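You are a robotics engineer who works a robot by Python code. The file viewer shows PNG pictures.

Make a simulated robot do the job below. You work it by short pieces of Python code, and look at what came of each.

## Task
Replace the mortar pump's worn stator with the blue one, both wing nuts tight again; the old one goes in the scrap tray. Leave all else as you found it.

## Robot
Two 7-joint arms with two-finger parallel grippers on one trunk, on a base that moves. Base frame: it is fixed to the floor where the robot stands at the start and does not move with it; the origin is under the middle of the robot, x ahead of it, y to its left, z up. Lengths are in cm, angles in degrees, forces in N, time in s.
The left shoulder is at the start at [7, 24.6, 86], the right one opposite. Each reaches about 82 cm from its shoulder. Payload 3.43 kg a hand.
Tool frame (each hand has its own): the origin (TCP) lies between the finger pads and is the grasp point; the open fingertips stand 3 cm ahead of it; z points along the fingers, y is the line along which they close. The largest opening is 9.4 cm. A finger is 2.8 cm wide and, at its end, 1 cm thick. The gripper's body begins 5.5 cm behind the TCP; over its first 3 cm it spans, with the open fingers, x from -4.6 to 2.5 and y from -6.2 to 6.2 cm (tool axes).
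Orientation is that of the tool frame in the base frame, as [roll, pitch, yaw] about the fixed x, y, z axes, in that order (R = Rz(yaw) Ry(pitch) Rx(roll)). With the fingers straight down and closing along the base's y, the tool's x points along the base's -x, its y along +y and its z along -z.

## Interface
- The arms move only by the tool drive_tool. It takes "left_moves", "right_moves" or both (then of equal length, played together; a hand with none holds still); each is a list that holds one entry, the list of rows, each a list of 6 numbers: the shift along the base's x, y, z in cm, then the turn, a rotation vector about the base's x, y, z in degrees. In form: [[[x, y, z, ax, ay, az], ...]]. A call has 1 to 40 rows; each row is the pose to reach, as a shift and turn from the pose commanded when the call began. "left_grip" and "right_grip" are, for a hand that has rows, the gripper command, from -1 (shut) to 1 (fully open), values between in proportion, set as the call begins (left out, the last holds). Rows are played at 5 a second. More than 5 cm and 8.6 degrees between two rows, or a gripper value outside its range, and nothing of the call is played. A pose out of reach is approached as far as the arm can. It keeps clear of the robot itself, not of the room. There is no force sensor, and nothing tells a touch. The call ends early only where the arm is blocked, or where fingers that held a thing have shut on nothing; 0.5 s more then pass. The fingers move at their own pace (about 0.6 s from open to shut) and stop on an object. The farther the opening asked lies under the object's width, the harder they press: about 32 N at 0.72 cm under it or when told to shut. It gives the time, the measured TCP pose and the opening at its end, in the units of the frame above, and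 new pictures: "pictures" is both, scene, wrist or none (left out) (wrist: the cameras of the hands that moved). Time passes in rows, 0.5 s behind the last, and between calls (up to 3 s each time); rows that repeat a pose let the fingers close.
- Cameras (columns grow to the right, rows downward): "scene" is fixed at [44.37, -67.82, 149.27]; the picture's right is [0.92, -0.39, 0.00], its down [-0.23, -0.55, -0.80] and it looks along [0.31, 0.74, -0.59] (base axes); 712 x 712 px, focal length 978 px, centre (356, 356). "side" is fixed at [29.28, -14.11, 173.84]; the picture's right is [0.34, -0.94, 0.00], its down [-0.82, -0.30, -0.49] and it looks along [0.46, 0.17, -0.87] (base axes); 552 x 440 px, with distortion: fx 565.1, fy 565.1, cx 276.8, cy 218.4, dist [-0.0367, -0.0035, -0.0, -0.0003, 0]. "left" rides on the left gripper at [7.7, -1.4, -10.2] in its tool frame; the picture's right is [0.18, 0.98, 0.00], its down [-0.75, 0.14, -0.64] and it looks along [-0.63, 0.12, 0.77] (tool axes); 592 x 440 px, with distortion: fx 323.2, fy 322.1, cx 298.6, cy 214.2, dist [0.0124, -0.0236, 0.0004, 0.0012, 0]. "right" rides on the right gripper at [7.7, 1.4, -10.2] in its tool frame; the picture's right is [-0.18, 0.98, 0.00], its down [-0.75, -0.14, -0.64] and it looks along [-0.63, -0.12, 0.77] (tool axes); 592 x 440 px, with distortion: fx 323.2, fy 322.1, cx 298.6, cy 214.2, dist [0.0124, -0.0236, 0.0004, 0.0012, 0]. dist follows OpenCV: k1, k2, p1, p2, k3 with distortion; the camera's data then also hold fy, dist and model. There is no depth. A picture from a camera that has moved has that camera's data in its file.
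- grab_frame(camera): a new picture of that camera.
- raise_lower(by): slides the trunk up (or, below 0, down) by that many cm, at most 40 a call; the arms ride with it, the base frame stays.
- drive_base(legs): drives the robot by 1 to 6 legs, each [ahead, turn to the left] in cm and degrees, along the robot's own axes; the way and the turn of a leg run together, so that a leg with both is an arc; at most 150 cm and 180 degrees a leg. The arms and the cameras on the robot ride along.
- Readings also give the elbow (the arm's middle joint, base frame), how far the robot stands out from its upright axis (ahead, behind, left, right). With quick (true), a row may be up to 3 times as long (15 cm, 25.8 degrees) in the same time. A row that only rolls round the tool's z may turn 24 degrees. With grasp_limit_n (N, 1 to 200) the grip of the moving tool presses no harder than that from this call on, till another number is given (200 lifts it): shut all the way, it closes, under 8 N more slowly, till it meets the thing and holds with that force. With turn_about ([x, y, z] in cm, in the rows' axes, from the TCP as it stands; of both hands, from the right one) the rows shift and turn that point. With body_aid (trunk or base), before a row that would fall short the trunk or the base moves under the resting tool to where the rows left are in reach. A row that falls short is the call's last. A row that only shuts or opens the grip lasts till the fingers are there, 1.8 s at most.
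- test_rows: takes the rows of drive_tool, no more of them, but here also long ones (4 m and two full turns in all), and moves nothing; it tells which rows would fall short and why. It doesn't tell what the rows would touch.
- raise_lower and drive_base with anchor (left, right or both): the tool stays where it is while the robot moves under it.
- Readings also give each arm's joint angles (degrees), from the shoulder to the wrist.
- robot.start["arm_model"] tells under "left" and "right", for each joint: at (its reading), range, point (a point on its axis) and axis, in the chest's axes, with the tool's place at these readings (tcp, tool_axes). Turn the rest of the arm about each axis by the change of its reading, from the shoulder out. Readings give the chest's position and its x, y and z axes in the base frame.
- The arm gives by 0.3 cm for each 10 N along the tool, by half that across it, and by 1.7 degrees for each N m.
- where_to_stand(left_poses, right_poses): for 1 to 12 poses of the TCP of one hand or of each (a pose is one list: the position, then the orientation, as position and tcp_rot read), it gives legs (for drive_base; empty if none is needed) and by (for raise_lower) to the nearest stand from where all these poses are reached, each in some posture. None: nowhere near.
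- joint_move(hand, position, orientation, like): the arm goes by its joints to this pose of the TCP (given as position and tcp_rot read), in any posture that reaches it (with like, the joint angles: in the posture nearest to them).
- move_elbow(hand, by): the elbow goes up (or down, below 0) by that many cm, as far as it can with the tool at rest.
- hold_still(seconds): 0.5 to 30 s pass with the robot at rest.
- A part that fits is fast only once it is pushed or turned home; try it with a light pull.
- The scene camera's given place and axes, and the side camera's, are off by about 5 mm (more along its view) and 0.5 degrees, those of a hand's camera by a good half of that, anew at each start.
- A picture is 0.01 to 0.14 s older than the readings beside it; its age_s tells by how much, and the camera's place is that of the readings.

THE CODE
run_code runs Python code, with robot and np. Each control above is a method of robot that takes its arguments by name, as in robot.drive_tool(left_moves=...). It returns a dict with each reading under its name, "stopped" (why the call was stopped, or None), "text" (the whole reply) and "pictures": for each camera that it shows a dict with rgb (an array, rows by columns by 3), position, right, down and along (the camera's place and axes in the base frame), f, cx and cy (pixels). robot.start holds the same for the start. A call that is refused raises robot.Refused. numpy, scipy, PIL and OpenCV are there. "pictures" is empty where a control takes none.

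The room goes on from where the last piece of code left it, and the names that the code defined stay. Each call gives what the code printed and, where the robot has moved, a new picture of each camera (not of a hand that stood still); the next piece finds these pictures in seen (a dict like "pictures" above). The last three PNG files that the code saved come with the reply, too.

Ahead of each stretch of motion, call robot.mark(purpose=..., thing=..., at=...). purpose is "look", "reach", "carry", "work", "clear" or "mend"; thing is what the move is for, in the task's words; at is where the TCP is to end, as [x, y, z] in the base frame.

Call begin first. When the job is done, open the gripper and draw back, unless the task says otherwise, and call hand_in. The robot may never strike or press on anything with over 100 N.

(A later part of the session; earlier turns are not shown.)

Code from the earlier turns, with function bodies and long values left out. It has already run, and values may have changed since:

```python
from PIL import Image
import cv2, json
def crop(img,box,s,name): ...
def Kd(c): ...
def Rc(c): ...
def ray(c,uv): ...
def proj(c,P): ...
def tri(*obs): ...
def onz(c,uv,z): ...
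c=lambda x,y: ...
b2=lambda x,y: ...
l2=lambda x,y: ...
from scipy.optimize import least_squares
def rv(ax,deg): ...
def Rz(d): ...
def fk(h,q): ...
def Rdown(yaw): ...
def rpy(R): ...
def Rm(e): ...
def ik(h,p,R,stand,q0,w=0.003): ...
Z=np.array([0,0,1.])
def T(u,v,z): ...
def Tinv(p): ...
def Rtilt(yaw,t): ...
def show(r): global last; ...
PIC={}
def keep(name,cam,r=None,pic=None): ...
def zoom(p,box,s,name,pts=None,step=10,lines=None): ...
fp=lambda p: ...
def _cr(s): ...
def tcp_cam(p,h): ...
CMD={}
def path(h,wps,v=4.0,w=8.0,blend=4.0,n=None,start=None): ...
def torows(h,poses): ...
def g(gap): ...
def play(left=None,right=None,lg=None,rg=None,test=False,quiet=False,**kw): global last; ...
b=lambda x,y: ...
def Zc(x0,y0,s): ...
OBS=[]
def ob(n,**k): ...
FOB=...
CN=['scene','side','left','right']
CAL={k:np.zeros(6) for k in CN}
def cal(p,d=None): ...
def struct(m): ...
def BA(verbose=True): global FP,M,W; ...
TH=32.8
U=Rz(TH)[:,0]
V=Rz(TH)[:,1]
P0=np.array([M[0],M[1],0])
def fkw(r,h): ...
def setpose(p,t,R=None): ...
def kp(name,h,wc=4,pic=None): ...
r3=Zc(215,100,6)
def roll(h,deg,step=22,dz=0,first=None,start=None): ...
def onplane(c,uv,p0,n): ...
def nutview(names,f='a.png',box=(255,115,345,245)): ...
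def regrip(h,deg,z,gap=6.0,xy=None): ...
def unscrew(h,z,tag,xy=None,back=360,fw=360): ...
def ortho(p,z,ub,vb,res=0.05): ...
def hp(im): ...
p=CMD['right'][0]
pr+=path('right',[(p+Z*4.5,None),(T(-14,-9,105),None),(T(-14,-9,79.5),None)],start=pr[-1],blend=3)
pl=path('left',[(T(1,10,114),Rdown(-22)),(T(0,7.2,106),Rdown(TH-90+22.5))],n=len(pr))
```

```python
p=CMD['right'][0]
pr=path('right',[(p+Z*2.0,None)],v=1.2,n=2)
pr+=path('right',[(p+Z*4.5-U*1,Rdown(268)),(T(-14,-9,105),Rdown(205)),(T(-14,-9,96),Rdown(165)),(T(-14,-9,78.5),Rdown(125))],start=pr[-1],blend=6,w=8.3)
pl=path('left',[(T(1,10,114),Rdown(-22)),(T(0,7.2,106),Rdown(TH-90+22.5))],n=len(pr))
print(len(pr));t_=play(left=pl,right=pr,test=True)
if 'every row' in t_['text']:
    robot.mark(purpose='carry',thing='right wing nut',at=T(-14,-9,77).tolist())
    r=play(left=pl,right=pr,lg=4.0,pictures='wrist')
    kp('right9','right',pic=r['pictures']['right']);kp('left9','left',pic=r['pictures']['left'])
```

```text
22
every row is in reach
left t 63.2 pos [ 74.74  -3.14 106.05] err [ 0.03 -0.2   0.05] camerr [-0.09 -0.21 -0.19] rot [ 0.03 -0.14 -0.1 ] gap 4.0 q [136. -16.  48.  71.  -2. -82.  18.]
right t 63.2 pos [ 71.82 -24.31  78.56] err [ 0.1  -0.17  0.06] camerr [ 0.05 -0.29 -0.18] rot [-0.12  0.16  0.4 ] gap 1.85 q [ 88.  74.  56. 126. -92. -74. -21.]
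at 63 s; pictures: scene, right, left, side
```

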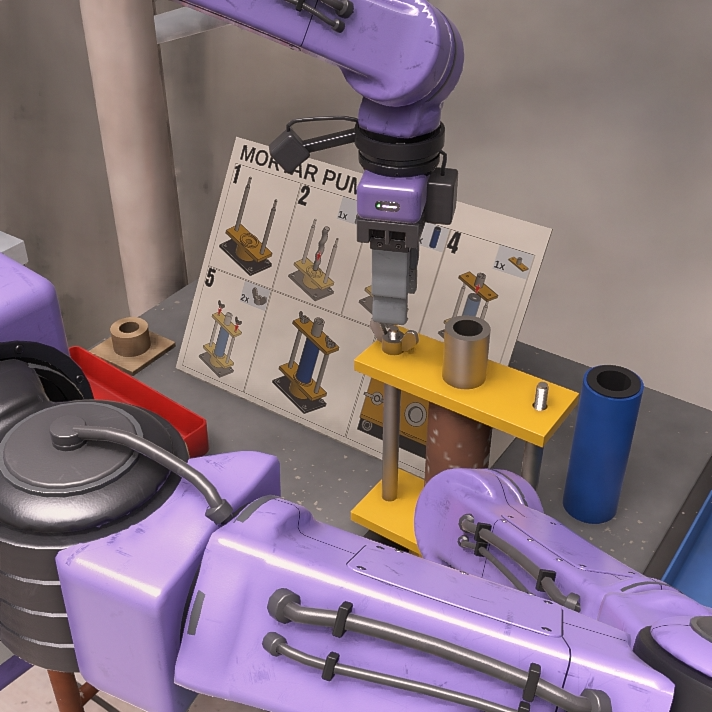

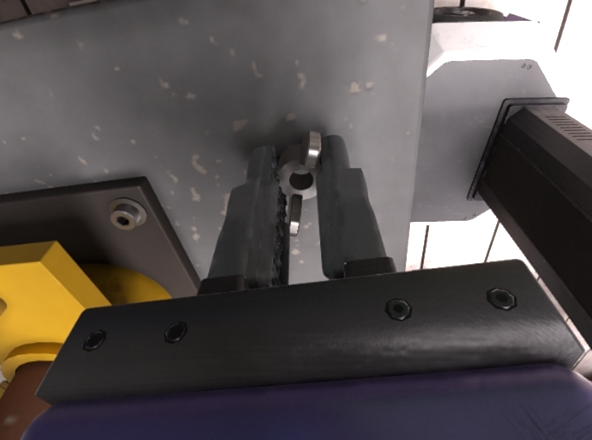

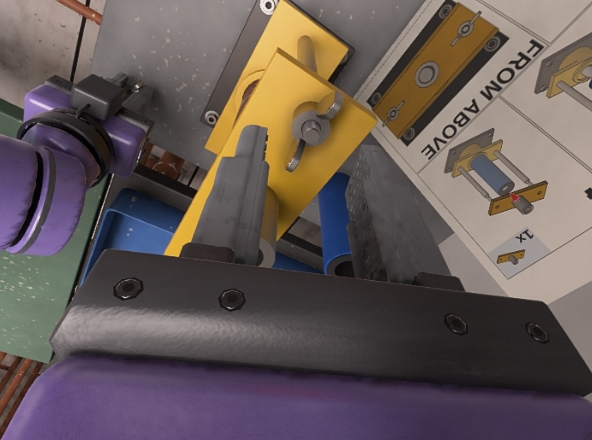

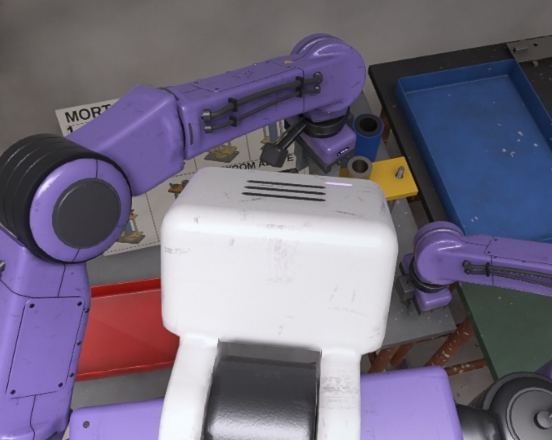

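```python
for k in('scene','side'): keep(k+'9',k)
p=cal(PIC['left9']);zoom(p,(230,0,400,200),6,'a.png',proj(p,[W[k] for k in('studL','hubL','c1','c4','bolt1')]+fp(p)))
p=cal(PIC['scene9']);zoom(p,(350,270,590,450),6,'b.png',proj(p,[W[k] for k in('studL','studR','c1','c4')]+fp(PIC['left9'])))
p=cal(PIC['right9']);zoom(p,(30,110,350,290),4,'c.png',proj(p,[W[k] for k in('bolt2','base2','low2')]))
for B_ in('scene0','right5'):
    best=[]
    for z in np.arange(73,74.4,.1):
        A_=hp(ortho(PIC['right9'],z,(-18,-6),(-15.5,-11.5)));Bm=hp(ortho(PIC[B_],z,(-19,-5),(-16.5,-10.5)))
        m=cv2.matchTemplate(Bm,A_,cv2.TM_CCOEFF_NORMED);_,mx,_,loc=cv2.minMaxLoc(m);best.append((round(z,1),round(mx,2),loc[0]-20,loc[1]-20))
    print(B_,[tuple(float(y) for y in x) for x in best])
```

```text
scene0 [(73.0, 0.02, 20.0, -16.0), (73.1, 0.02, 20.0, -15.0), (73.2, 0.02, 20.0, -14.0), (73.3, 0.02, 20.0, -14.0), (73.4, 0.02, 20.0, -13.0), (73.5, 0.02, 7.0, 4.0), (73.6, 0.02, 7.0, 4.0), (73.7, 0.02, 7.0, 5.0), (73.8, 0.02, 7.0, 5.0), (73.9, 0.02, 6.0, 6.0), (74.0, 0.02, 7.0, 6.0), (74.1, 0.02, 6.0, 7.0), (74.2, 0.02, 6.0, 8.0), (74.3, 0.02, 6.0, 8.0), (74.4, 0.02, 6.0, 9.0)]
code22:7: RuntimeWarning: invalid value encountered in divide
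  gr=im.astype(np.float32)[...,0];x=cv2.GaussianBlur(gr,(0,0),2)-cv2.GaussianBlur(gr,(0,0),10);return (x-x.mean())/x.std()
right5 [(73.0, 0.0, -20.0, -20.0), (73.1, 0.0, -20.0, -20.0), (73.2, 0.0, -20.0, -20.0), (73.3, 0.0, -20.0, -20.0), (73.4, 0.0, -20.0, -20.0), (73.5, 0.0, -20.0, -20.0), (73.6, 0.0, -20.0, -20.0), (73.7, 0.0, -20.0, -20.0), (73.8, 0.0, -20.0, -20.0), (73.9, 0.0, -20.0, -20.0), (74.0, 0.0, -20.0, -20.0), (74.1, 0.0, -20.0, -20.0), (74.2, 0.0, -20.0, -20.0), (74.3, 0.0, -20.0, -20.0), (74.4, 0.0, -20.0, -20.0)]
at 63 s; pictures: a.png, b.png, c.png
```

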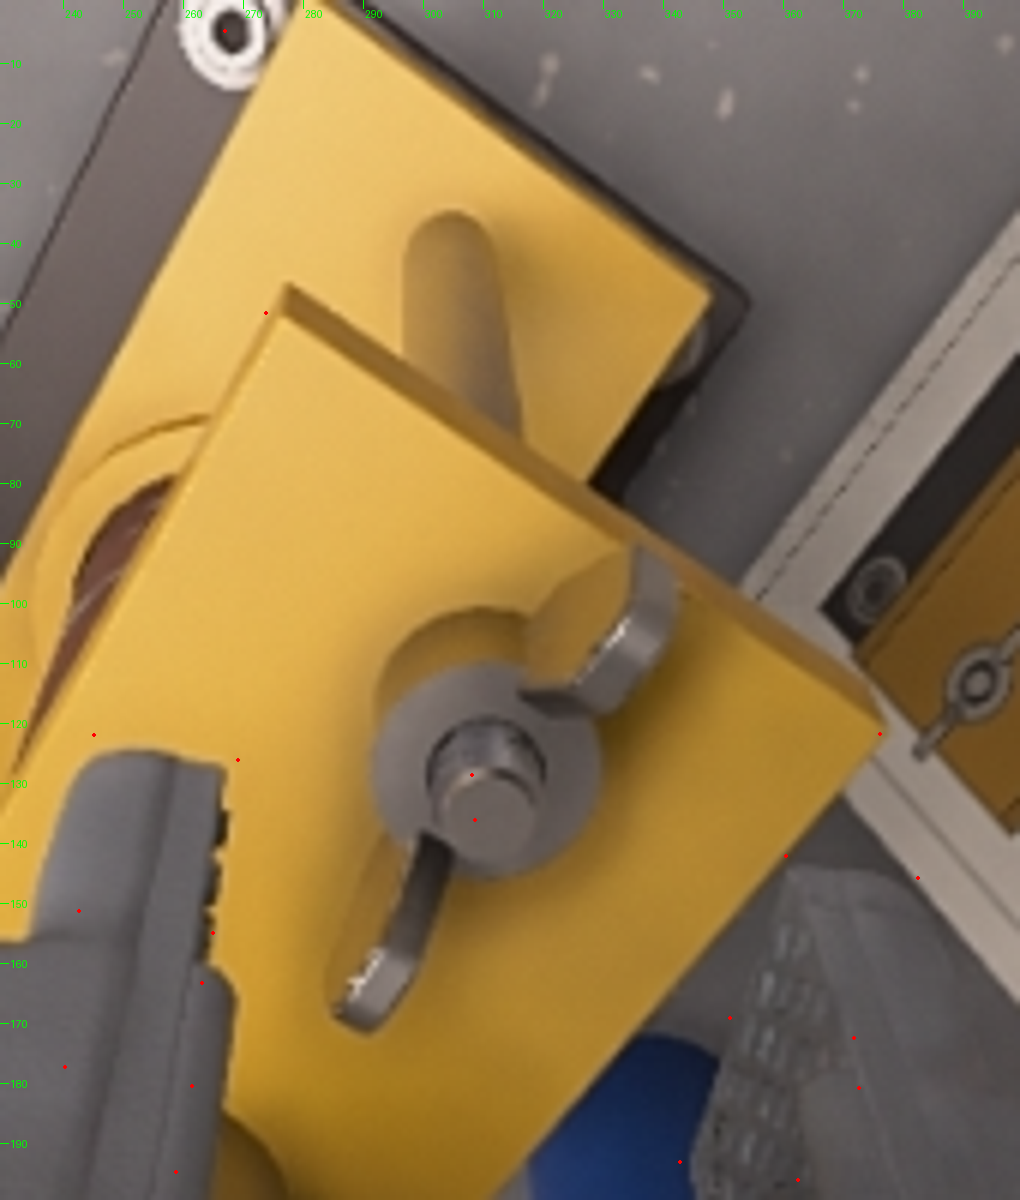

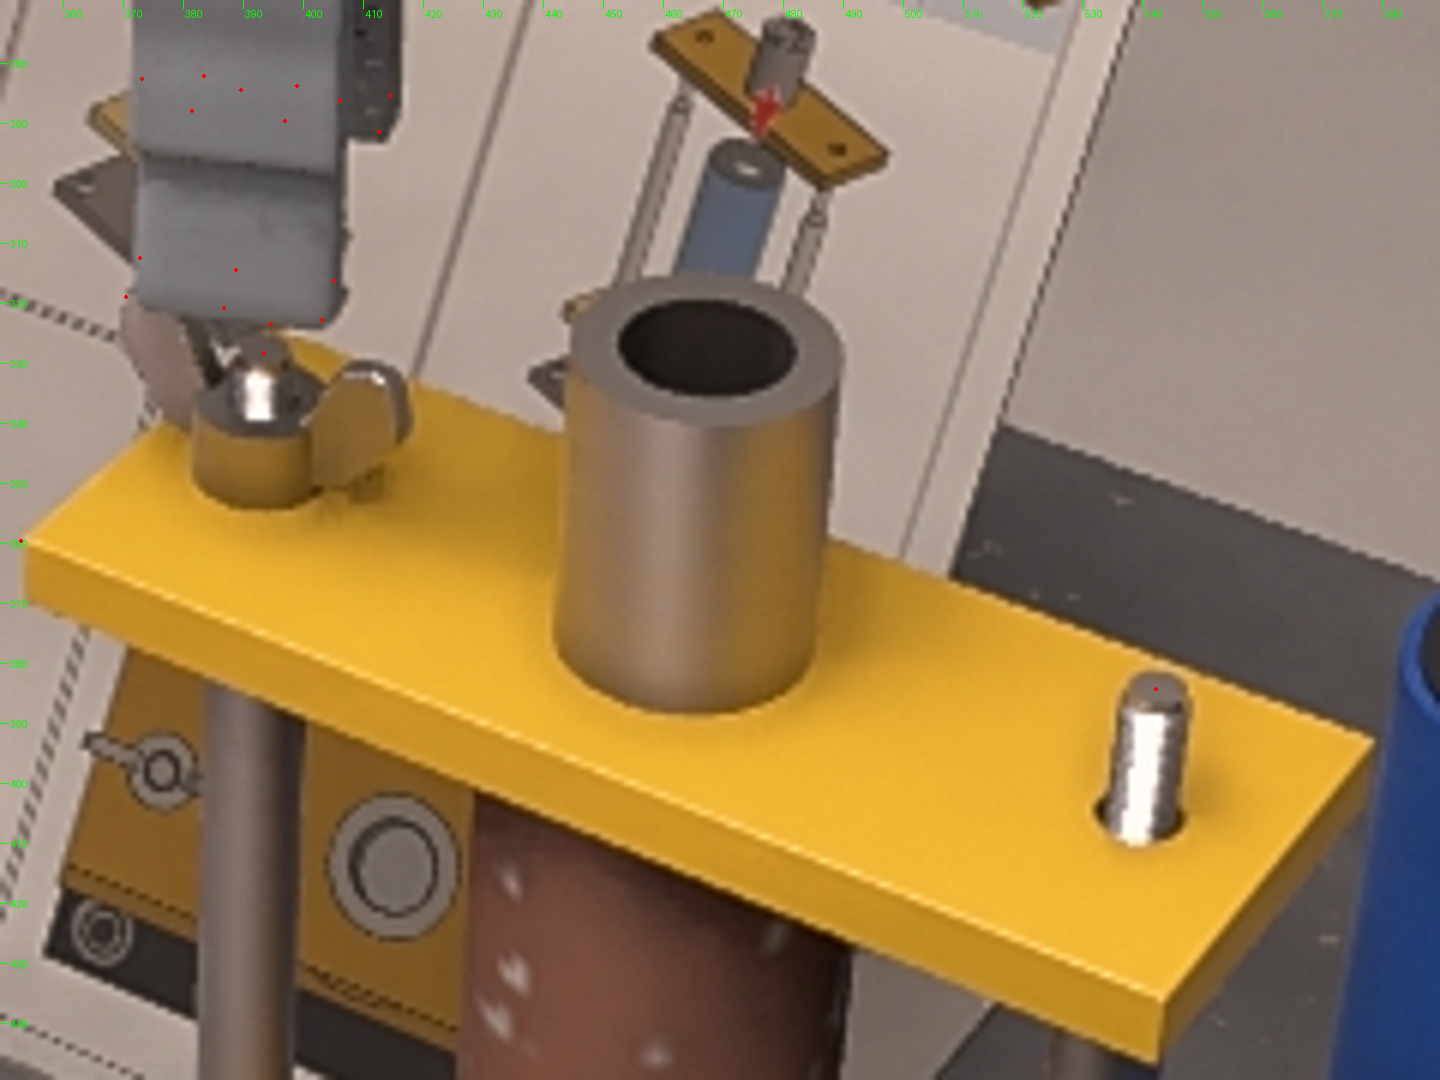

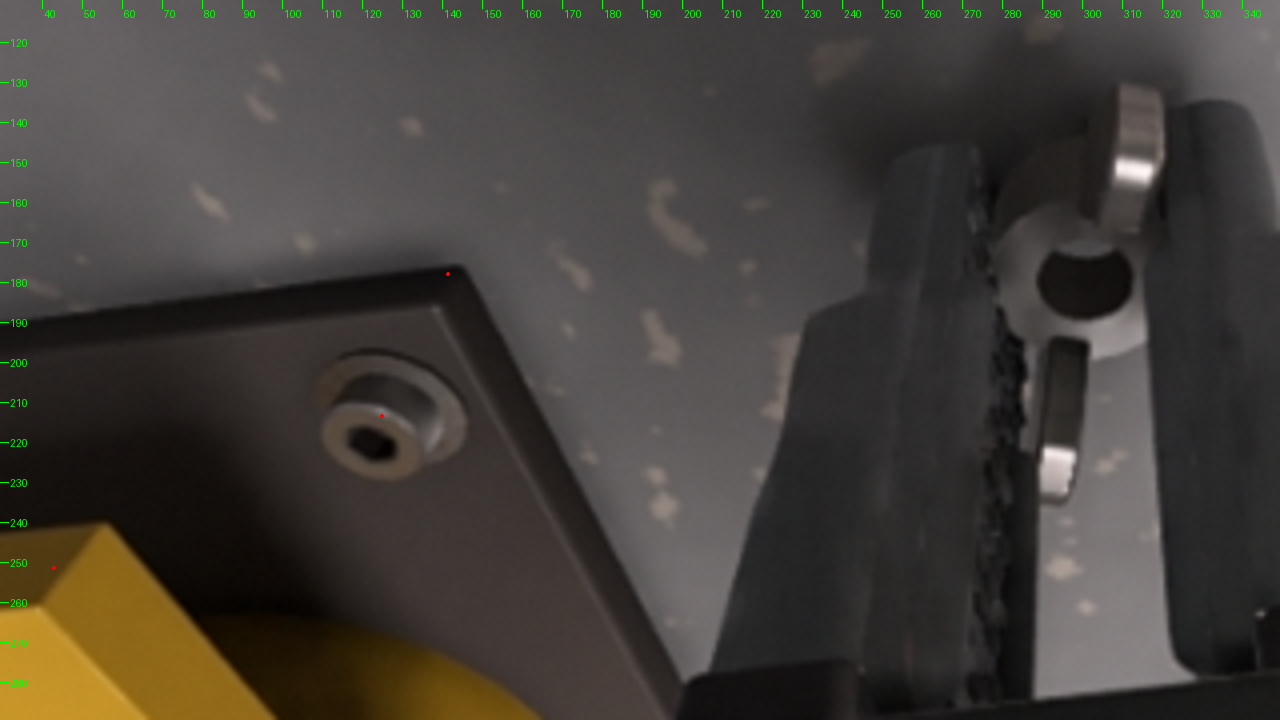

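```python
l9=Zc(230,0,6);r9=Zc(30,110,4);s9=Zc(350,270,6)
ob('studL',left9=l9(488,817));ob('hubL',left9=l9(487,770));ob('c1',left9=l9(281,313));ob('c4',left9=l9(888,730));ob('bolt1',left9=l9(232,31))
ob('bolt2',right9=r9(371,444));ob('base2',right9=r9(438,307));ob('low2',right9=r9(38,605));ob('base2b',right9=r9(463,264),scene0=b(512,1077))
ob('c2',right5=r3(939,35));ob('c3',right5=r3(14,210),right4=r3(968,510));ob('blue',right5=(62.5,132));ob('bolt2',right5=(349,31))
FOB+=[('left9','left9',1,-1,np.array(l9(229,768))),('left9','left9',1,1,np.array(l9(790,863))),('right4','right4',1,-1,np.array(r3(340,276))),('right4','right4',1,1,np.array(r3(632,226)))]
POFF={}
def BA(verbose=True):
    global M,W,FP
    m0=np.array([78.7,-9.0,32.8,98,9.22,3.43,7.2,100.15,99.25,103])
    free=sorted({n for n,_,_ in OBS}-set(struct(m0)))
    f0=np.array([tri(*[(cal(PIC[p]),uv) for n,p,uv in OBS if n==k])[0] for k in free])
    pics=sorted({o[1] for o in OBS}|{o[0] for o in FOB});hps=sorted({p for p in pics if PIC[p]['cam'] in('left','right')}|{o[1] for o in FOB})
    nf=f0.size;x0=np.r_[np.concatenate([CAL[k] for k in CN]),m0,[1.4,3,0],f0.ravel(),np.zeros(3*len(hps))]
    TC={hp:tcp_cam(PIC[hp],PIC[hp]['cam']) for hp in hps}
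    def res(x,lab=False):
        D={k:x[6*i:6*i+6] for i,k in enumerate(CN)};Wp=struct(x[24:34]);Wp.update(zip(free,x[37:37+nf].reshape(-1,3)));wf,zf,go=x[34:37]
        O=dict(zip(hps,x[37+nf:].reshape(-1,3)))
        out=[];labs=[]
        for p in pics:
            cs=cal(PIC[p],D[PIC[p]['cam']]);cs['position']=cs['position']+O.get(p,0)
            oo=[o for o in OBS if o[1]==p];ff=[o for o in FOB if o[0]==p];Ps=[Wp[o[0]] for o in oo]
            for _,hp,sx,sy,_ in ff:
                t,R=TC[hp];Ps.append(t+O[hp]+R@[sx*wf,sy*(PIC[hp]['gap']/2+go),zf])
            e=proj(cs,Ps)-np.array([o[2] for o in oo]+[o[4] for o in ff]);out.append(e.ravel()/.5)
            labs+=list(zip([(p,o[0]) for o in oo]+[(p,o[2],o[3]) for o in ff],e))
        for k in CN: out.append(D[k]/(np.array([.5,.5,.8,.5,.5,.5]) if k in('scene','side') else np.array([.25,.25,.4,.3,.3,.3])))
        out.append([(wf-1.4)/.1,(zf-3)/.1,go/.05]);out.append(x[37+nf:]/.07)
        return (labs,Wp,D,O) if lab else np.concatenate(out)
    r=least_squares(res,x0,loss='soft_l1',f_scale=2,max_nfev=15)
    labs,W,D,O=res(r.x,True);CAL.update(D);M=r.x[24:34];FP=r.x[34:37];POFF.update(O)
    sd_=np.sqrt(np.diag(np.linalg.inv(r.jac.T@r.jac)))
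    for i,k in enumerate(CN): print(k,D[k],'+-',sd_[6*i:6*i+6])
    print('M',M,'+-',sd_[24:34],'finger',FP);print(O)
    if verbose:
        for k in W: print(k,W[k],Tinv(W[k]))
    print([(l,e.round(1).tolist()) for l,e in labs if np.linalg.norm(e)>1.1])
BA()
```

```text
scene [-0.41 -0.12  0.51 -0.36  0.08 -0.08] +- [0.17 0.22 0.15 0.13 0.11 0.07]
side [-0.57 -0.06  0.07  0.37 -0.06 -0.18] +- [0.17 0.17 0.17 0.1  0.1  0.08]
left [-0.48 -0.1   0.41 -0.03 -0.06  0.06] +- [0.03 0.07 0.09 0.1  0.12 0.08]
right [-0.1  -0.24  0.27 -0.29  0.01 -0.06] +- [0.02 0.06 0.09 0.08 0.08 0.07]
M [ 78.72  -8.96  32.79  98.02   9.19   3.39   7.2  100.21  99.31 103.05] +- [0.03 0.03 0.11 0.11 0.02 0.01 0.02 0.11 0.11 0.12] finger [1.36 2.94 0.06]
{'left0': array([ 0.1 ,  0.08, -0.  ]), 'left1': array([-0.03, -0.03, -0.04]), 'left9': array([ 0.  , -0.06,  0.01]), 'right0': array([ 0.01, -0.15,  0.04]), 'right1': array([-0.01,  0.05,  0.04]), 'right2': array([-0.01,  0.01, -0.09]), 'right3': array([0.01, 0.04, 0.04]), 'right4': array([ 0.04, -0.02,  0.03]), 'right5': array([-0.06,  0.15,  0.02]), 'right9': array([-0.04, -0.08, -0.08])}
c1 [70.9  -3.08 98.02] [-3.28  9.15 98.02]
c2 [ 80.85 -18.52  98.02] [-3.28 -9.22 98.02]
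c3 [ 86.55 -14.85  98.02] [ 3.5  -9.22 98.02]
c4 [76.6   0.6  98.02] [ 3.5   9.15 98.02]
studL [ 74.83  -2.91 100.21] [  0.11   7.16 100.21]
studR [ 82.62 -15.01 100.21] [  0.11  -7.23 100.21]
hubL [74.83 -2.91 99.31] [ 0.11  7.16 99.31]
hubR [ 82.62 -15.01  99.31] [ 0.11 -7.23 99.31]
spout [ 78.72  -8.96 103.05] [  0.11  -0.04 103.05]
base1 [68.87 -4.59 74.58] [-5.8   8.97 74.58]
base2 [ 78.43 -19.74  74.97] [-5.97 -8.94 74.97]
base2b [ 78.4  -19.94  74.28] [-6.11 -9.09 74.28]
blue [96.89 -7.04 90.66] [16.42 -8.26 90.66]
bolt1 [70.65 -5.2  75.66] [-4.63  7.5  75.66]
bolt2 [ 78.7  -17.94  75.84] [-4.78 -7.57 75.84]
cardBL [61.79 34.03 74.31] [ 9.17 45.28 74.31]
cardTL [ 74.41  42.34 100.23] [ 24.28  45.43 100.23]
cardTR [ 97.4    7.18 100.3 ] [ 24.55   3.42 100.3 ]
holdc [56.34 34.8  74.73] [ 5.01 48.87 74.73]
low1 [70.41 -3.42 79.98] [-3.88  9.12 79.98]
low2 [ 80.24 -18.86  79.89] [-3.98 -9.17 79.89]
tabBL [80.6  61.61 73.66] [39.92 58.27 73.66]
tabBR [121.61  -1.17  73.25] [ 40.38 -16.72  73.25]
tabFR [ 70.59 -33.8   72.82] [-20.18 -16.51  72.82]
[(('right0', 'tabFR'), [-1.5, 0.5]), (('right1', 'studL'), [1.2, 1.2]), (('right1', -1, -1), [0.3, 1.3]), (('right1', -1, 1), [-0.3, -1.5]), (('right2', 'tabFR'), [1.3, -0.1]), (('right3', 'tabFR'), [-1.2, -1.0])]
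at 63 s; pictures: none, as the robot has not moved
```

```python
P0=np.array([M[0],M[1],0]);TH=M[2];U=Rz(TH)[:,0];V=Rz(TH)[:,1]
def calo(n):
    p=dict(PIC[n]);p['position']=p['position']+POFF.get(n,0);return p
ims=[ortho(calo(n),74.1,(-21,0),(-18,2),.05) for n in('right9','scene0','right1','right2','right5','left9')]
Image.fromarray(np.vstack([np.hstack(ims[:3]),np.hstack(ims[3:])])).save('a.png')
```

```text
at 63 s; pictures: a.png
```

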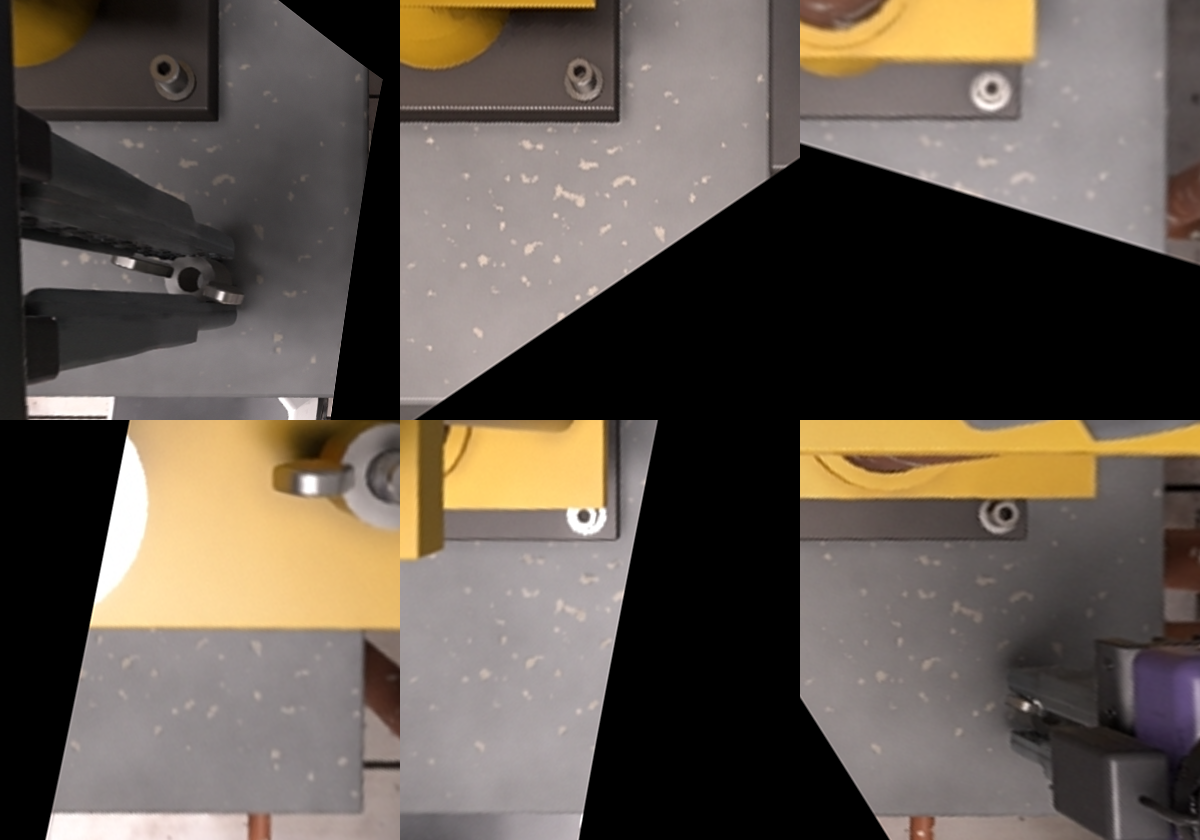

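```python
names=('right9','scene0','right1','right2','right5','left9')
SP={'A':dict(right9=(223,180),scene0=(223,182),right1=(221,178),left9=(220,178)),'B':dict(right9=(188,162),scene0=(189,164),right1=(187,160),right5=(190,159),left9=(186,160)),
'C':dict(right9=(258,231),scene0=(260,233),right2=(257,228)),'D':dict(right9=(84,258),scene0=(83,260),right5=(85,255),left9=(81,256)),'E':dict(right9=(278,338),right2=(275,335)),
'F':dict(scene0=(131,246),right2=(127,241),right5=(133,242),left9=(129,242)),'G':dict(right9=(156,143),scene0=(157,145),right1=(154,141),right5=(157,141),left9=(153,141))}
for k,d in SP.items():
    for n,(cx,cy) in d.items():
        im=ims[names.index(n)][...,0].astype(float);w=12 if k in'AB' else 7;sub=im[cy-w:cy+w+1,cx-w:cx+w+1];sub=sub-np.median(sub);sub=np.clip(sub-.3*sub.max(),0,None)
        yy,xx=np.mgrid[-w:w+1,-w:w+1];x=cx+(sub*xx).sum()/sub.sum();y=cy+(sub*yy).sum()/sub.sum()
        OBS.append(('sp'+k,n,proj(cal(calo(n)),T(-.05-.05*y,1.95-.05*x,74.1))[0]))
OBS=[o for o in OBS if not o[0].startswith('tab')]
BA()
```

```text
scene [-0.45 -0.17  0.54 -0.35  0.06  0.01] +- [0.16 0.22 0.15 0.13 0.1  0.06]
side [-0.52  0.06  0.05  0.3  -0.03 -0.09] +- [0.18 0.17 0.17 0.1  0.1  0.09]
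left [-0.5  -0.11  0.38  0.06 -0.12  0.02] +- [0.03 0.07 0.09 0.09 0.09 0.08]
right [-0.12 -0.26  0.26 -0.22 -0.1   0.04] +- [0.02 0.06 0.09 0.06 0.07 0.07]
M [ 78.7   -8.97  32.91  98.08   9.18   3.39   7.19 100.27  99.37 103.1 ] +- [0.03 0.03 0.11 0.11 0.02 0.01 0.02 0.11 0.11 0.12] finger [1.36 2.93 0.06]
{'left0': array([0.08, 0.05, 0.  ]), 'left1': array([-0.04, -0.02, -0.02]), 'left9': array([-0.02, -0.08,  0.03]), 'right1': array([-0.02,  0.03,  0.03]), 'right2': array([-0.03,  0.01, -0.05]), 'right3': array([ 0.03, -0.01,  0.01]), 'right4': array([ 0.04, -0.04,  0.04]), 'right5': array([-0.08,  0.17,  0.06]), 'right9': array([ 0.04, -0.08, -0.13])}
c1 [70.87 -3.1  98.08] [-3.43  9.18 98.08]
c2 [ 80.84 -18.51  98.08] [-3.39 -9.17 98.08]
c3 [ 86.53 -14.83  98.08] [ 3.38 -9.16 98.08]
c4 [76.56  0.58 98.08] [ 3.35  9.19 98.08]
studL [ 74.79  -2.93 100.27] [ -0.04   7.2  100.27]
studR [ 82.61 -15.   100.27] [ -0.01  -7.18 100.27]
hubL [74.79 -2.93 99.37] [-0.04  7.2  99.37]
hubR [ 82.61 -15.    99.37] [-0.01 -7.18 99.37]
spout [ 78.7   -8.97 103.1 ] [ -0.02   0.01 103.1 ]
base1 [68.9  -4.59 74.6 ] [-5.89  9.   74.6 ]
base2 [ 78.5  -19.71  74.93] [-6.01 -8.92 74.93]
base2b [ 78.49 -19.85  74.16] [-6.09 -9.03 74.16]
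blue [96.84 -7.01 90.74] [16.28 -8.17 90.74]
bolt1 [70.67 -5.2  75.68] [-4.73  7.52 75.68]
bolt2 [ 78.75 -17.9   75.8 ] [-4.81 -7.53 75.8 ]
cardBL [61.82 34.09 74.24] [ 9.11 45.35 74.24]
cardTL [ 74.41  42.46 100.15] [ 24.23  45.56 100.15]
cardTR [ 97.39   7.25 100.32] [ 24.47   3.51 100.32]
holdc [56.36 34.86 74.64] [ 4.93 48.95 74.64]
low1 [70.42 -3.43 80.  ] [-3.98  9.15 80.  ]
low2 [ 80.31 -18.82  79.84] [-4.   -9.15 79.84]
spA [ 76.21 -21.41  73.9 ] [-8.85 -9.11 73.9 ]
spB [ 75.9  -19.51  73.95] [-8.09 -7.34 73.95]
spC [ 75.04 -24.4   73.89] [-11.45 -10.98  73.89]
spD [ 69.08 -17.71  73.91] [-12.85  -2.13  73.91]
spE [ 70.98 -28.11  73.91] [-16.88 -11.9   73.91]
spF [ 70.84 -19.34  73.88] [-12.25  -4.46  73.88]
spG [ 75.64 -17.81  73.87] [-7.38 -5.76 73.87]
[(('right1', 'studL'), [1.2, 1.3]), (('right1', -1, -1), [0.2, 1.2]), (('right1', -1, 1), [-0.3, -1.2]), (('right5', 'bolt2'), [-1.5, -0.2])]
at 63 s; pictures: none, as the robot has not moved
```

```python
CMD['left']=(CMD['left'][0]+[-.03,-.15,.01],CMD['left'][1])
NUTR=(np.r_[CMD['right'][0][:2],77.15],CMD['right'][1])
NL=np.array([74.79,-2.93,101.38])
pl=path('left',[(NL+Z*2.8,None),(NL,None)],v=2)
pr=path('right',[NUTR],n=len(pl))
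r=play(left=pl,right=pr,pictures='wrist');kp('right10','right',pic=r['pictures']['right']);kp('left10','left',pic=r['pictures']['left'])
robot.mark(purpose='reach',thing='left wing nut',at=NL.tolist())
r=play(left=[CMD['left']],right=[CMD['right']],lg=0,rg=5.6,pictures='wrist');kp('right11','right',pic=r['pictures']['right']);kp('left11','left',pic=r['pictures']['left'])
nutview(['right9','right10','right11']);nutview(['left10','left11'],'b.png',(265,115,355,245))
for d in(160,170,180): play(left=roll('left',d),test=True)
```

```text
left t 64.4 pos [ 74.87  -2.78 101.47] err [0.08 0.15 0.09] camerr [ 0.02  0.11 -0.12] rot [-0.06 -0.08  0.  ] gap 4.0 q [130. -15.  49.  72. -10. -77.  18.]
right t 64.4 pos [ 71.81 -24.14  77.23] err [ 0.09 -0.    0.08] camerr [0.12 0.02 0.04] rot [-0.17  0.25 -0.1 ] gap 1.85 q [ 87.  73.  56. 124. -94. -71. -20.]
left t 65.0 pos [ 74.76  -3.04 101.39] err [-0.03 -0.11  0.01] camerr [-0.06  0.11  0.02] rot [-0.06 -0.08 -0.1 ] gap 1.84 q [130. -15.  49.  72. -10. -77.  18.]
right t 65.0 pos [ 71.72 -24.4   77.22] err [ 0.   -0.26  0.07] camerr [ 0.07 -0.15 -0.18] rot [-0.17  0.25 -0.1 ] gap 5.56 q [ 87.  73.  56. 124. -94. -71. -20.]
left hand would fall short: row 9 (row 9: the arm would meet the robot's body; short by 0.0 cm and 4.0 degrees; another posture of the arm reaches the last pose; with body_aid the robot looks for a place from which the rows are in reach)
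left hand would fall short: row 9 (row 9: the arm would meet the robot's body; short by 0.0 cm and 14.0 degrees; another posture of the arm reaches the last pose; with body_aid the robot looks for a place from which the rows are in reach)
left hand would fall short: row 9, 10 (row 9: the arm would meet the robot's body; short by 0.0 cm and 13.0 degrees; another posture of the arm reaches the last pose; with body_aid the robot looks for a place from which the rows are in reach)
at 65 s; pictures: scene, right, left, side, a.png, b.png
```

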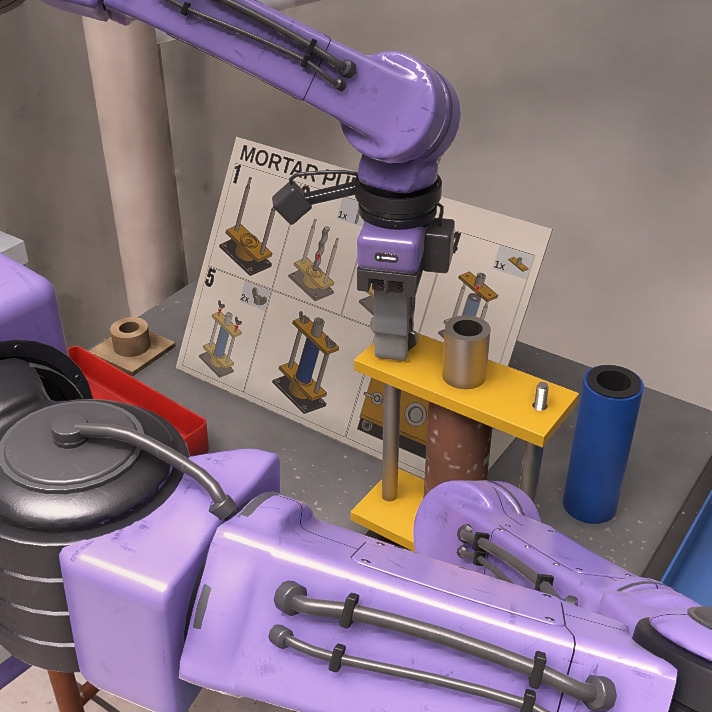

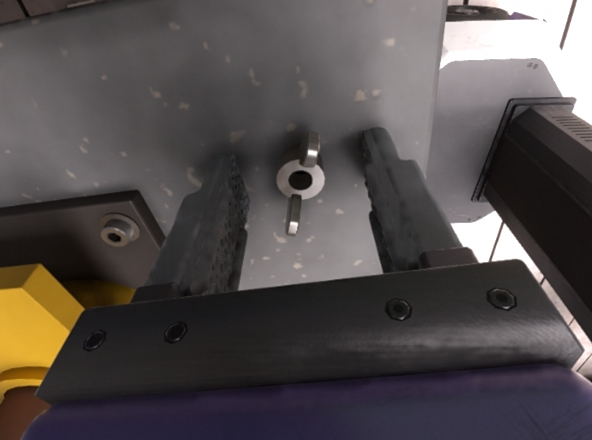

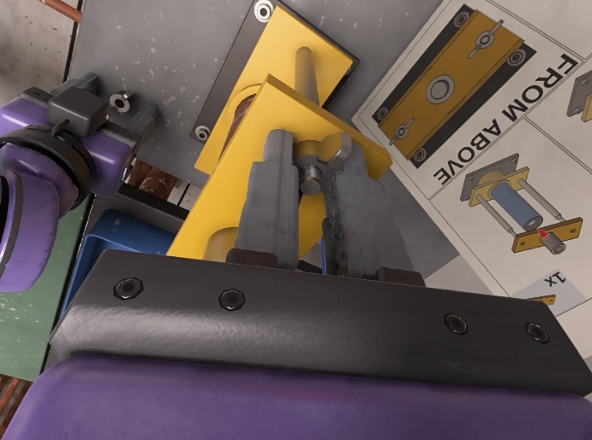

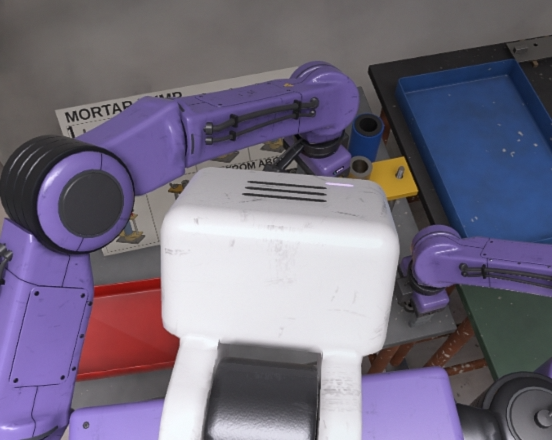

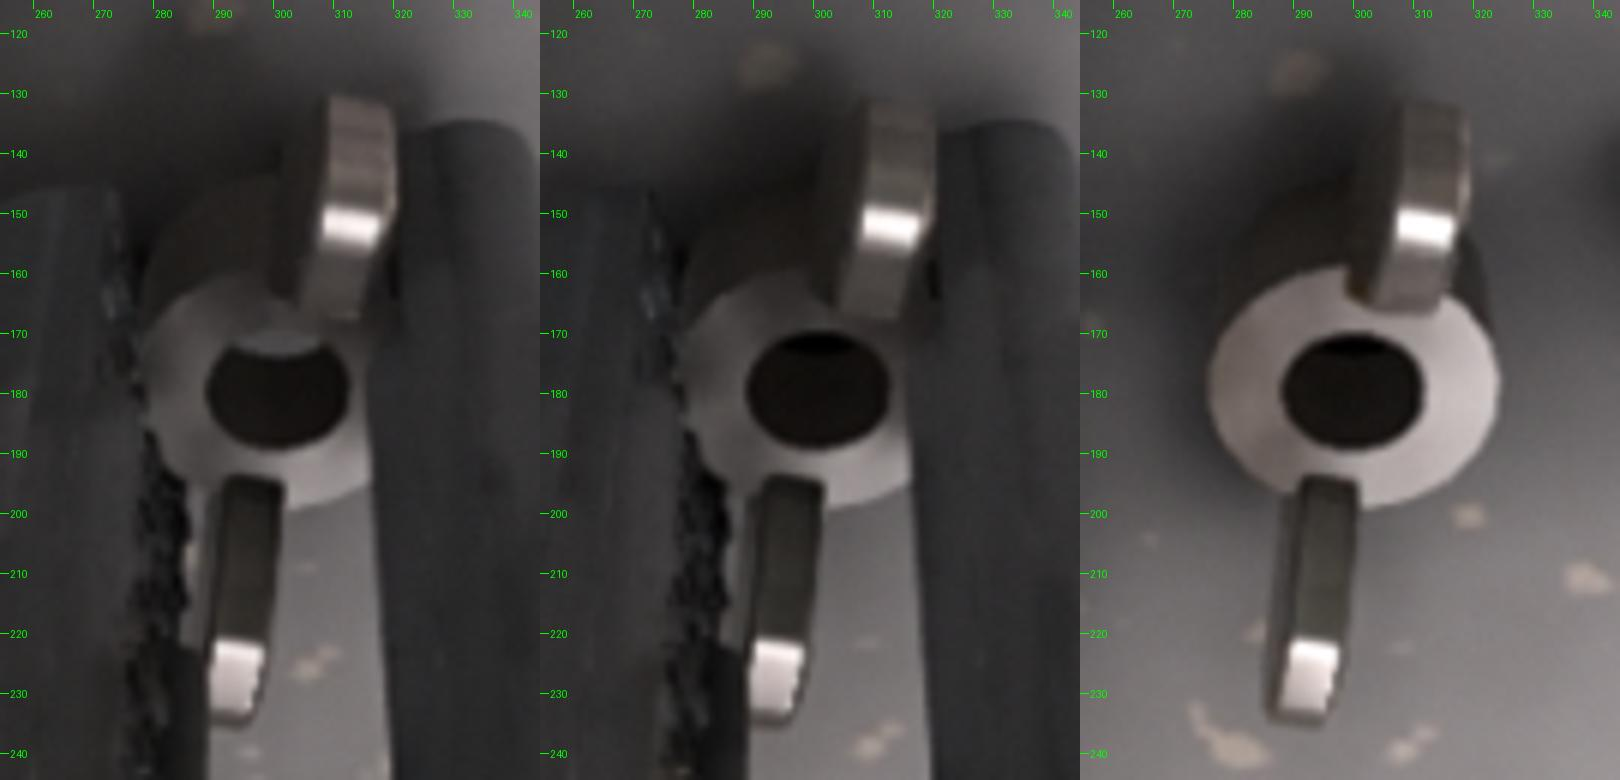

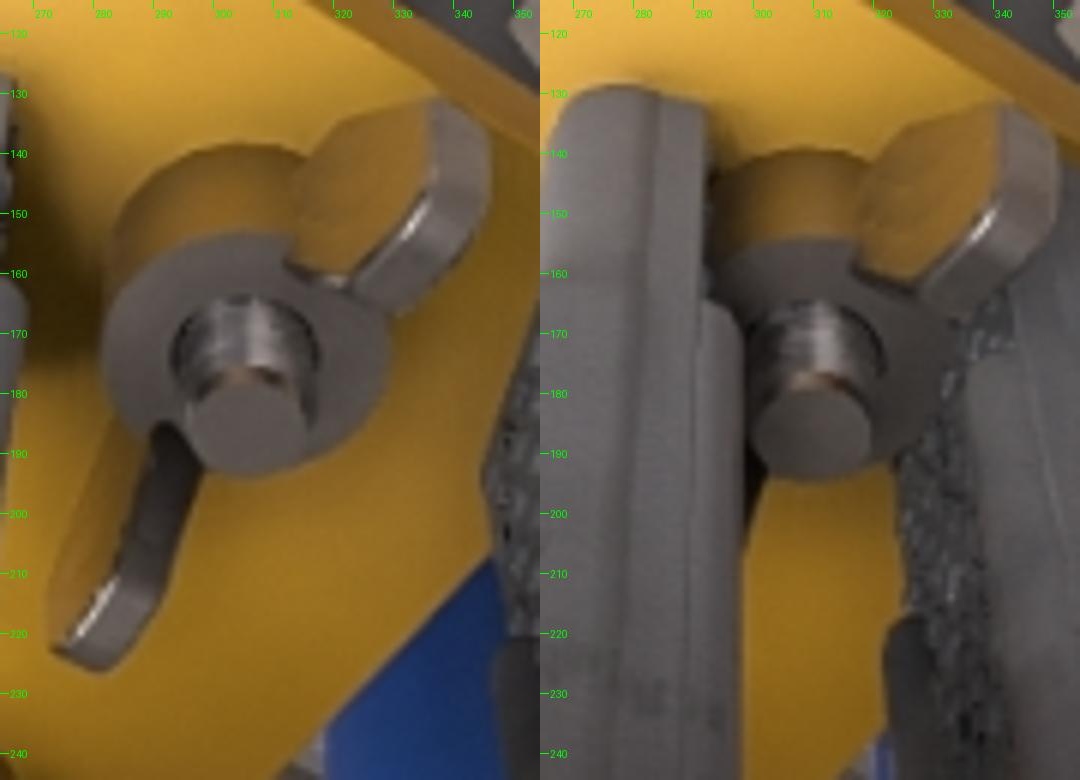

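```python
def intool(p,uv,z):
    q=cal(p);return p['tR'].T@(onplane(q,uv,p['tp']+p['tR'][:,2]*z,p['tR'][:,2])-p['tp'])
ln=Zc(265,115,6)
print(intool(PIC['left10'],ln(245,353),2.0),intool(PIC['left11'],ln(271,358),2.0),intool(PIC['right4'],r3(516,457),1.98))
CMD['left']=(CMD['left'][0]+[.08,.14,0],CMD['left'][1])
for d in(150,140):
    ps=roll('left',d);play(left=ps,test=True);play(left=ps+roll('left',-360,step=23,start=ps[-1]),test=True)
pr=path('right',[(CMD['right'][0]+Z*5,None),(T(-15,-12,108),Rdown(TH+25))])
print(len(pr));play(right=pr,test=True)
```

```text
[ 0.   -0.18  2.  ] [-0.01  0.02  2.  ] [0.2  0.01 1.98]
every row is in reach
every row is in reach
every row is in reach
every row is in reach
11
every row is in reach
at 65 s; pictures: scene, side
```

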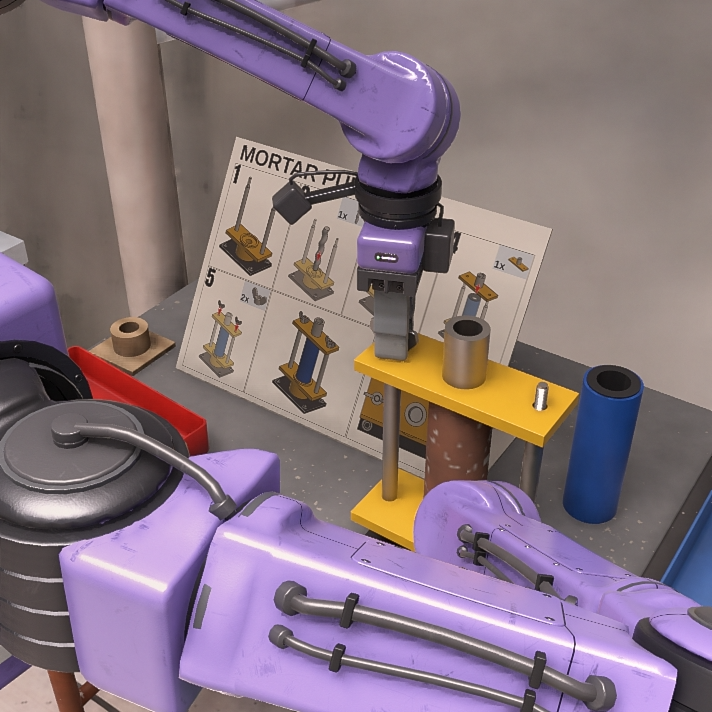

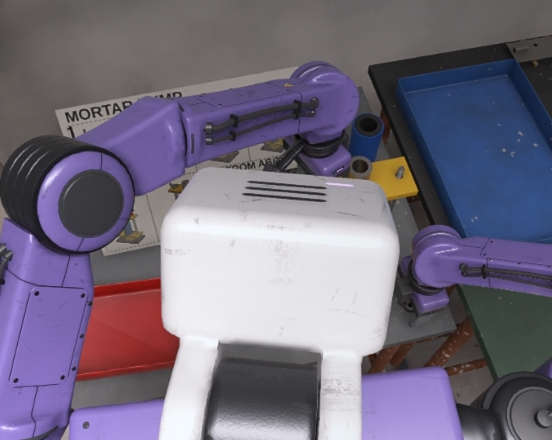

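```python
robot.mark(purpose='work',thing='left wing nut',at=NL.tolist())
st=(NL.copy(),Rz(5)@CMD['left'][1])
pl=[st]+roll('left',137,step=18,first=[8,10,12,14],dz=.06,start=st);print(len(pl))
r=play(left=pl,right=pr,pictures='wrist');kp('left12','left',pic=r['pictures']['left']);kp('right12','right',pic=r['pictures']['right'])
nutview(['left11','left12'],'b.png',(265,115,355,245))
```

```text
11
left t 67.8 pos [ 74.75  -2.92 101.49] err [-0.04  0.01  0.05] camerr [ 0.03 -0.01 -0.08] rot [ 0.13 -0.07  0.2 ] gap 1.84 q [131. -16.  47.  73.  -7. -76. 159.]
right t 67.8 pos [ 72.71 -27.04 108.14] err [0.1  0.13 0.14] camerr [ 0.03  0.18 -0.02] rot [ 0.08 -0.05 -0.09] gap 5.56 q [ 123.   88.   79.  133.  -25. -132.   65.]
at 68 s; pictures: scene, right, left, side, b.png
```

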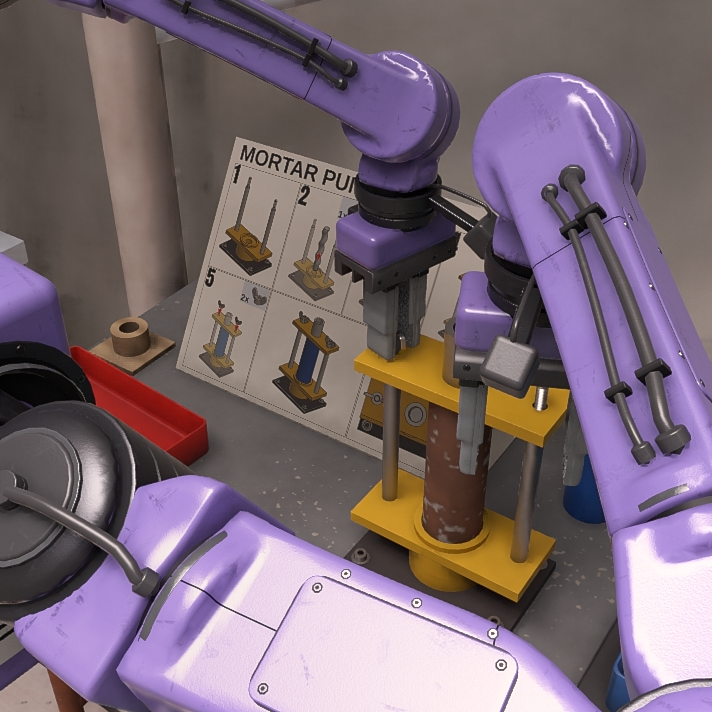

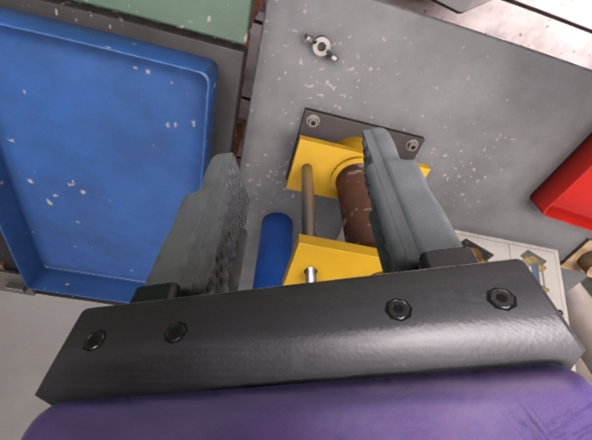

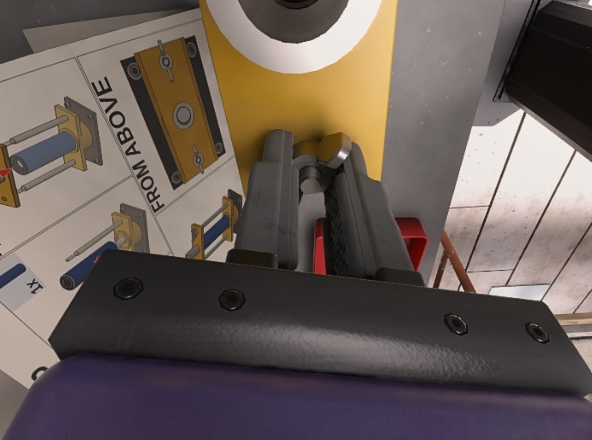

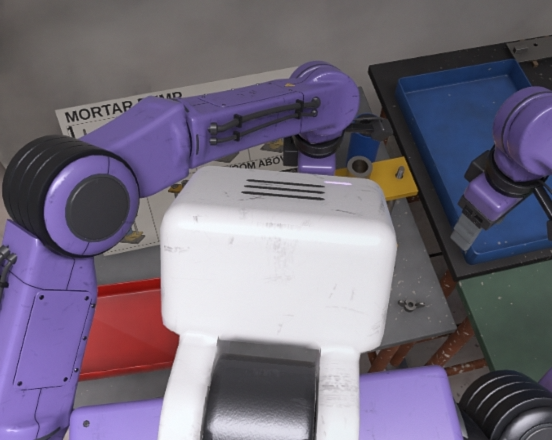

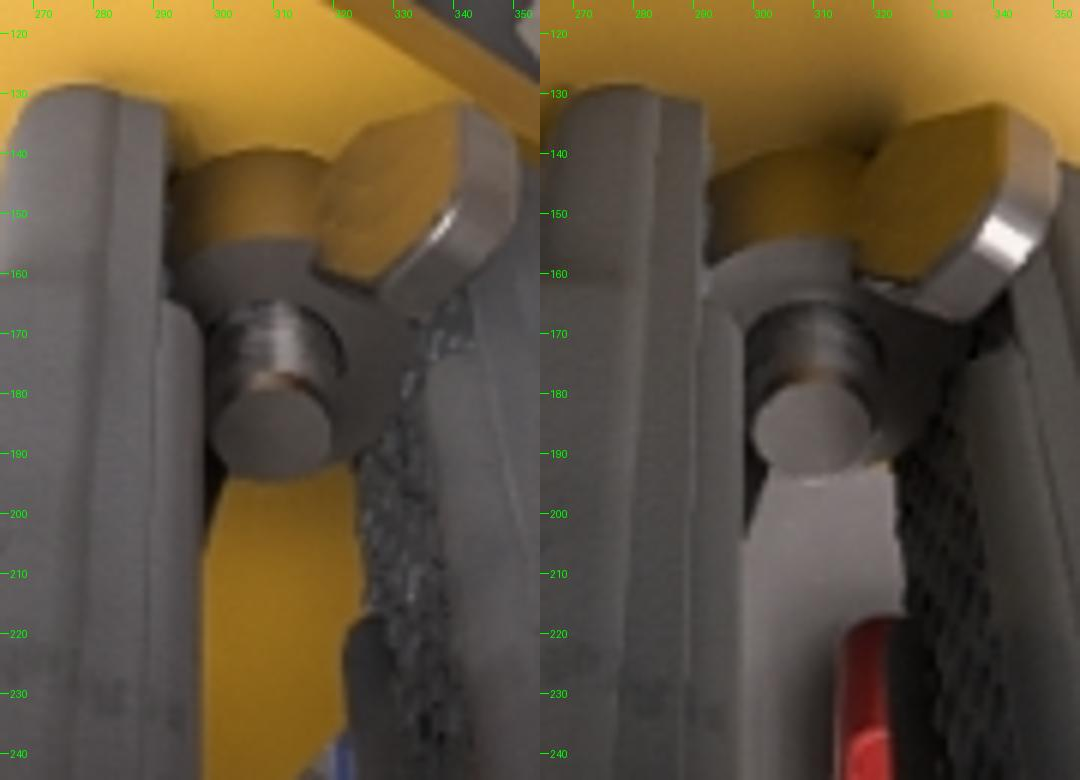

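```python
def stroke(h,z,tag,back=-360,fw=360,dz=.15):
    r=regrip(h,back,z);kp(tag+'a',h,pic=r['pictures'][h])
    assert 1.7<r[h+'_finger_gap']<2.1
    r=play(**{h:roll(h,fw,dz=dz,step=23,first=[8,16])},pictures='wrist');kp(tag+'b',h,pic=r['pictures'][h])
LB=(265,115,355,245)
stroke('left',101.44,'L1')
nutview(['left12','L1a','L1b'],'b.png',LB)
```

```text
left t 72.5 pos [ 74.78  -2.95 101.51] err [-0.01 -0.02  0.07] camerr None rot [0.16 0.15 0.  ] gap 6.05 q [  78.   -6.  113.   72.  -57. -139. -153.]
left t 73.3 pos [ 74.76  -2.92 101.49] err [-0.03  0.01  0.05] camerr [ 0.11 -0.07 -0.06] rot [0.16 0.15 0.  ] gap 1.87 q [  78.   -6.  112.   72.  -57. -139. -153.]
left t 77.4 pos [ 74.76  -3.   101.49] err [-0.03 -0.07 -0.1 ] camerr [-0.13 -0.07 -0.  ] rot [-0.03  0.1   0.2 ] gap 1.85 q [132. -16.  47.  73.  -6. -77. 159.]
at 77 s; pictures: scene, side, b.png
```

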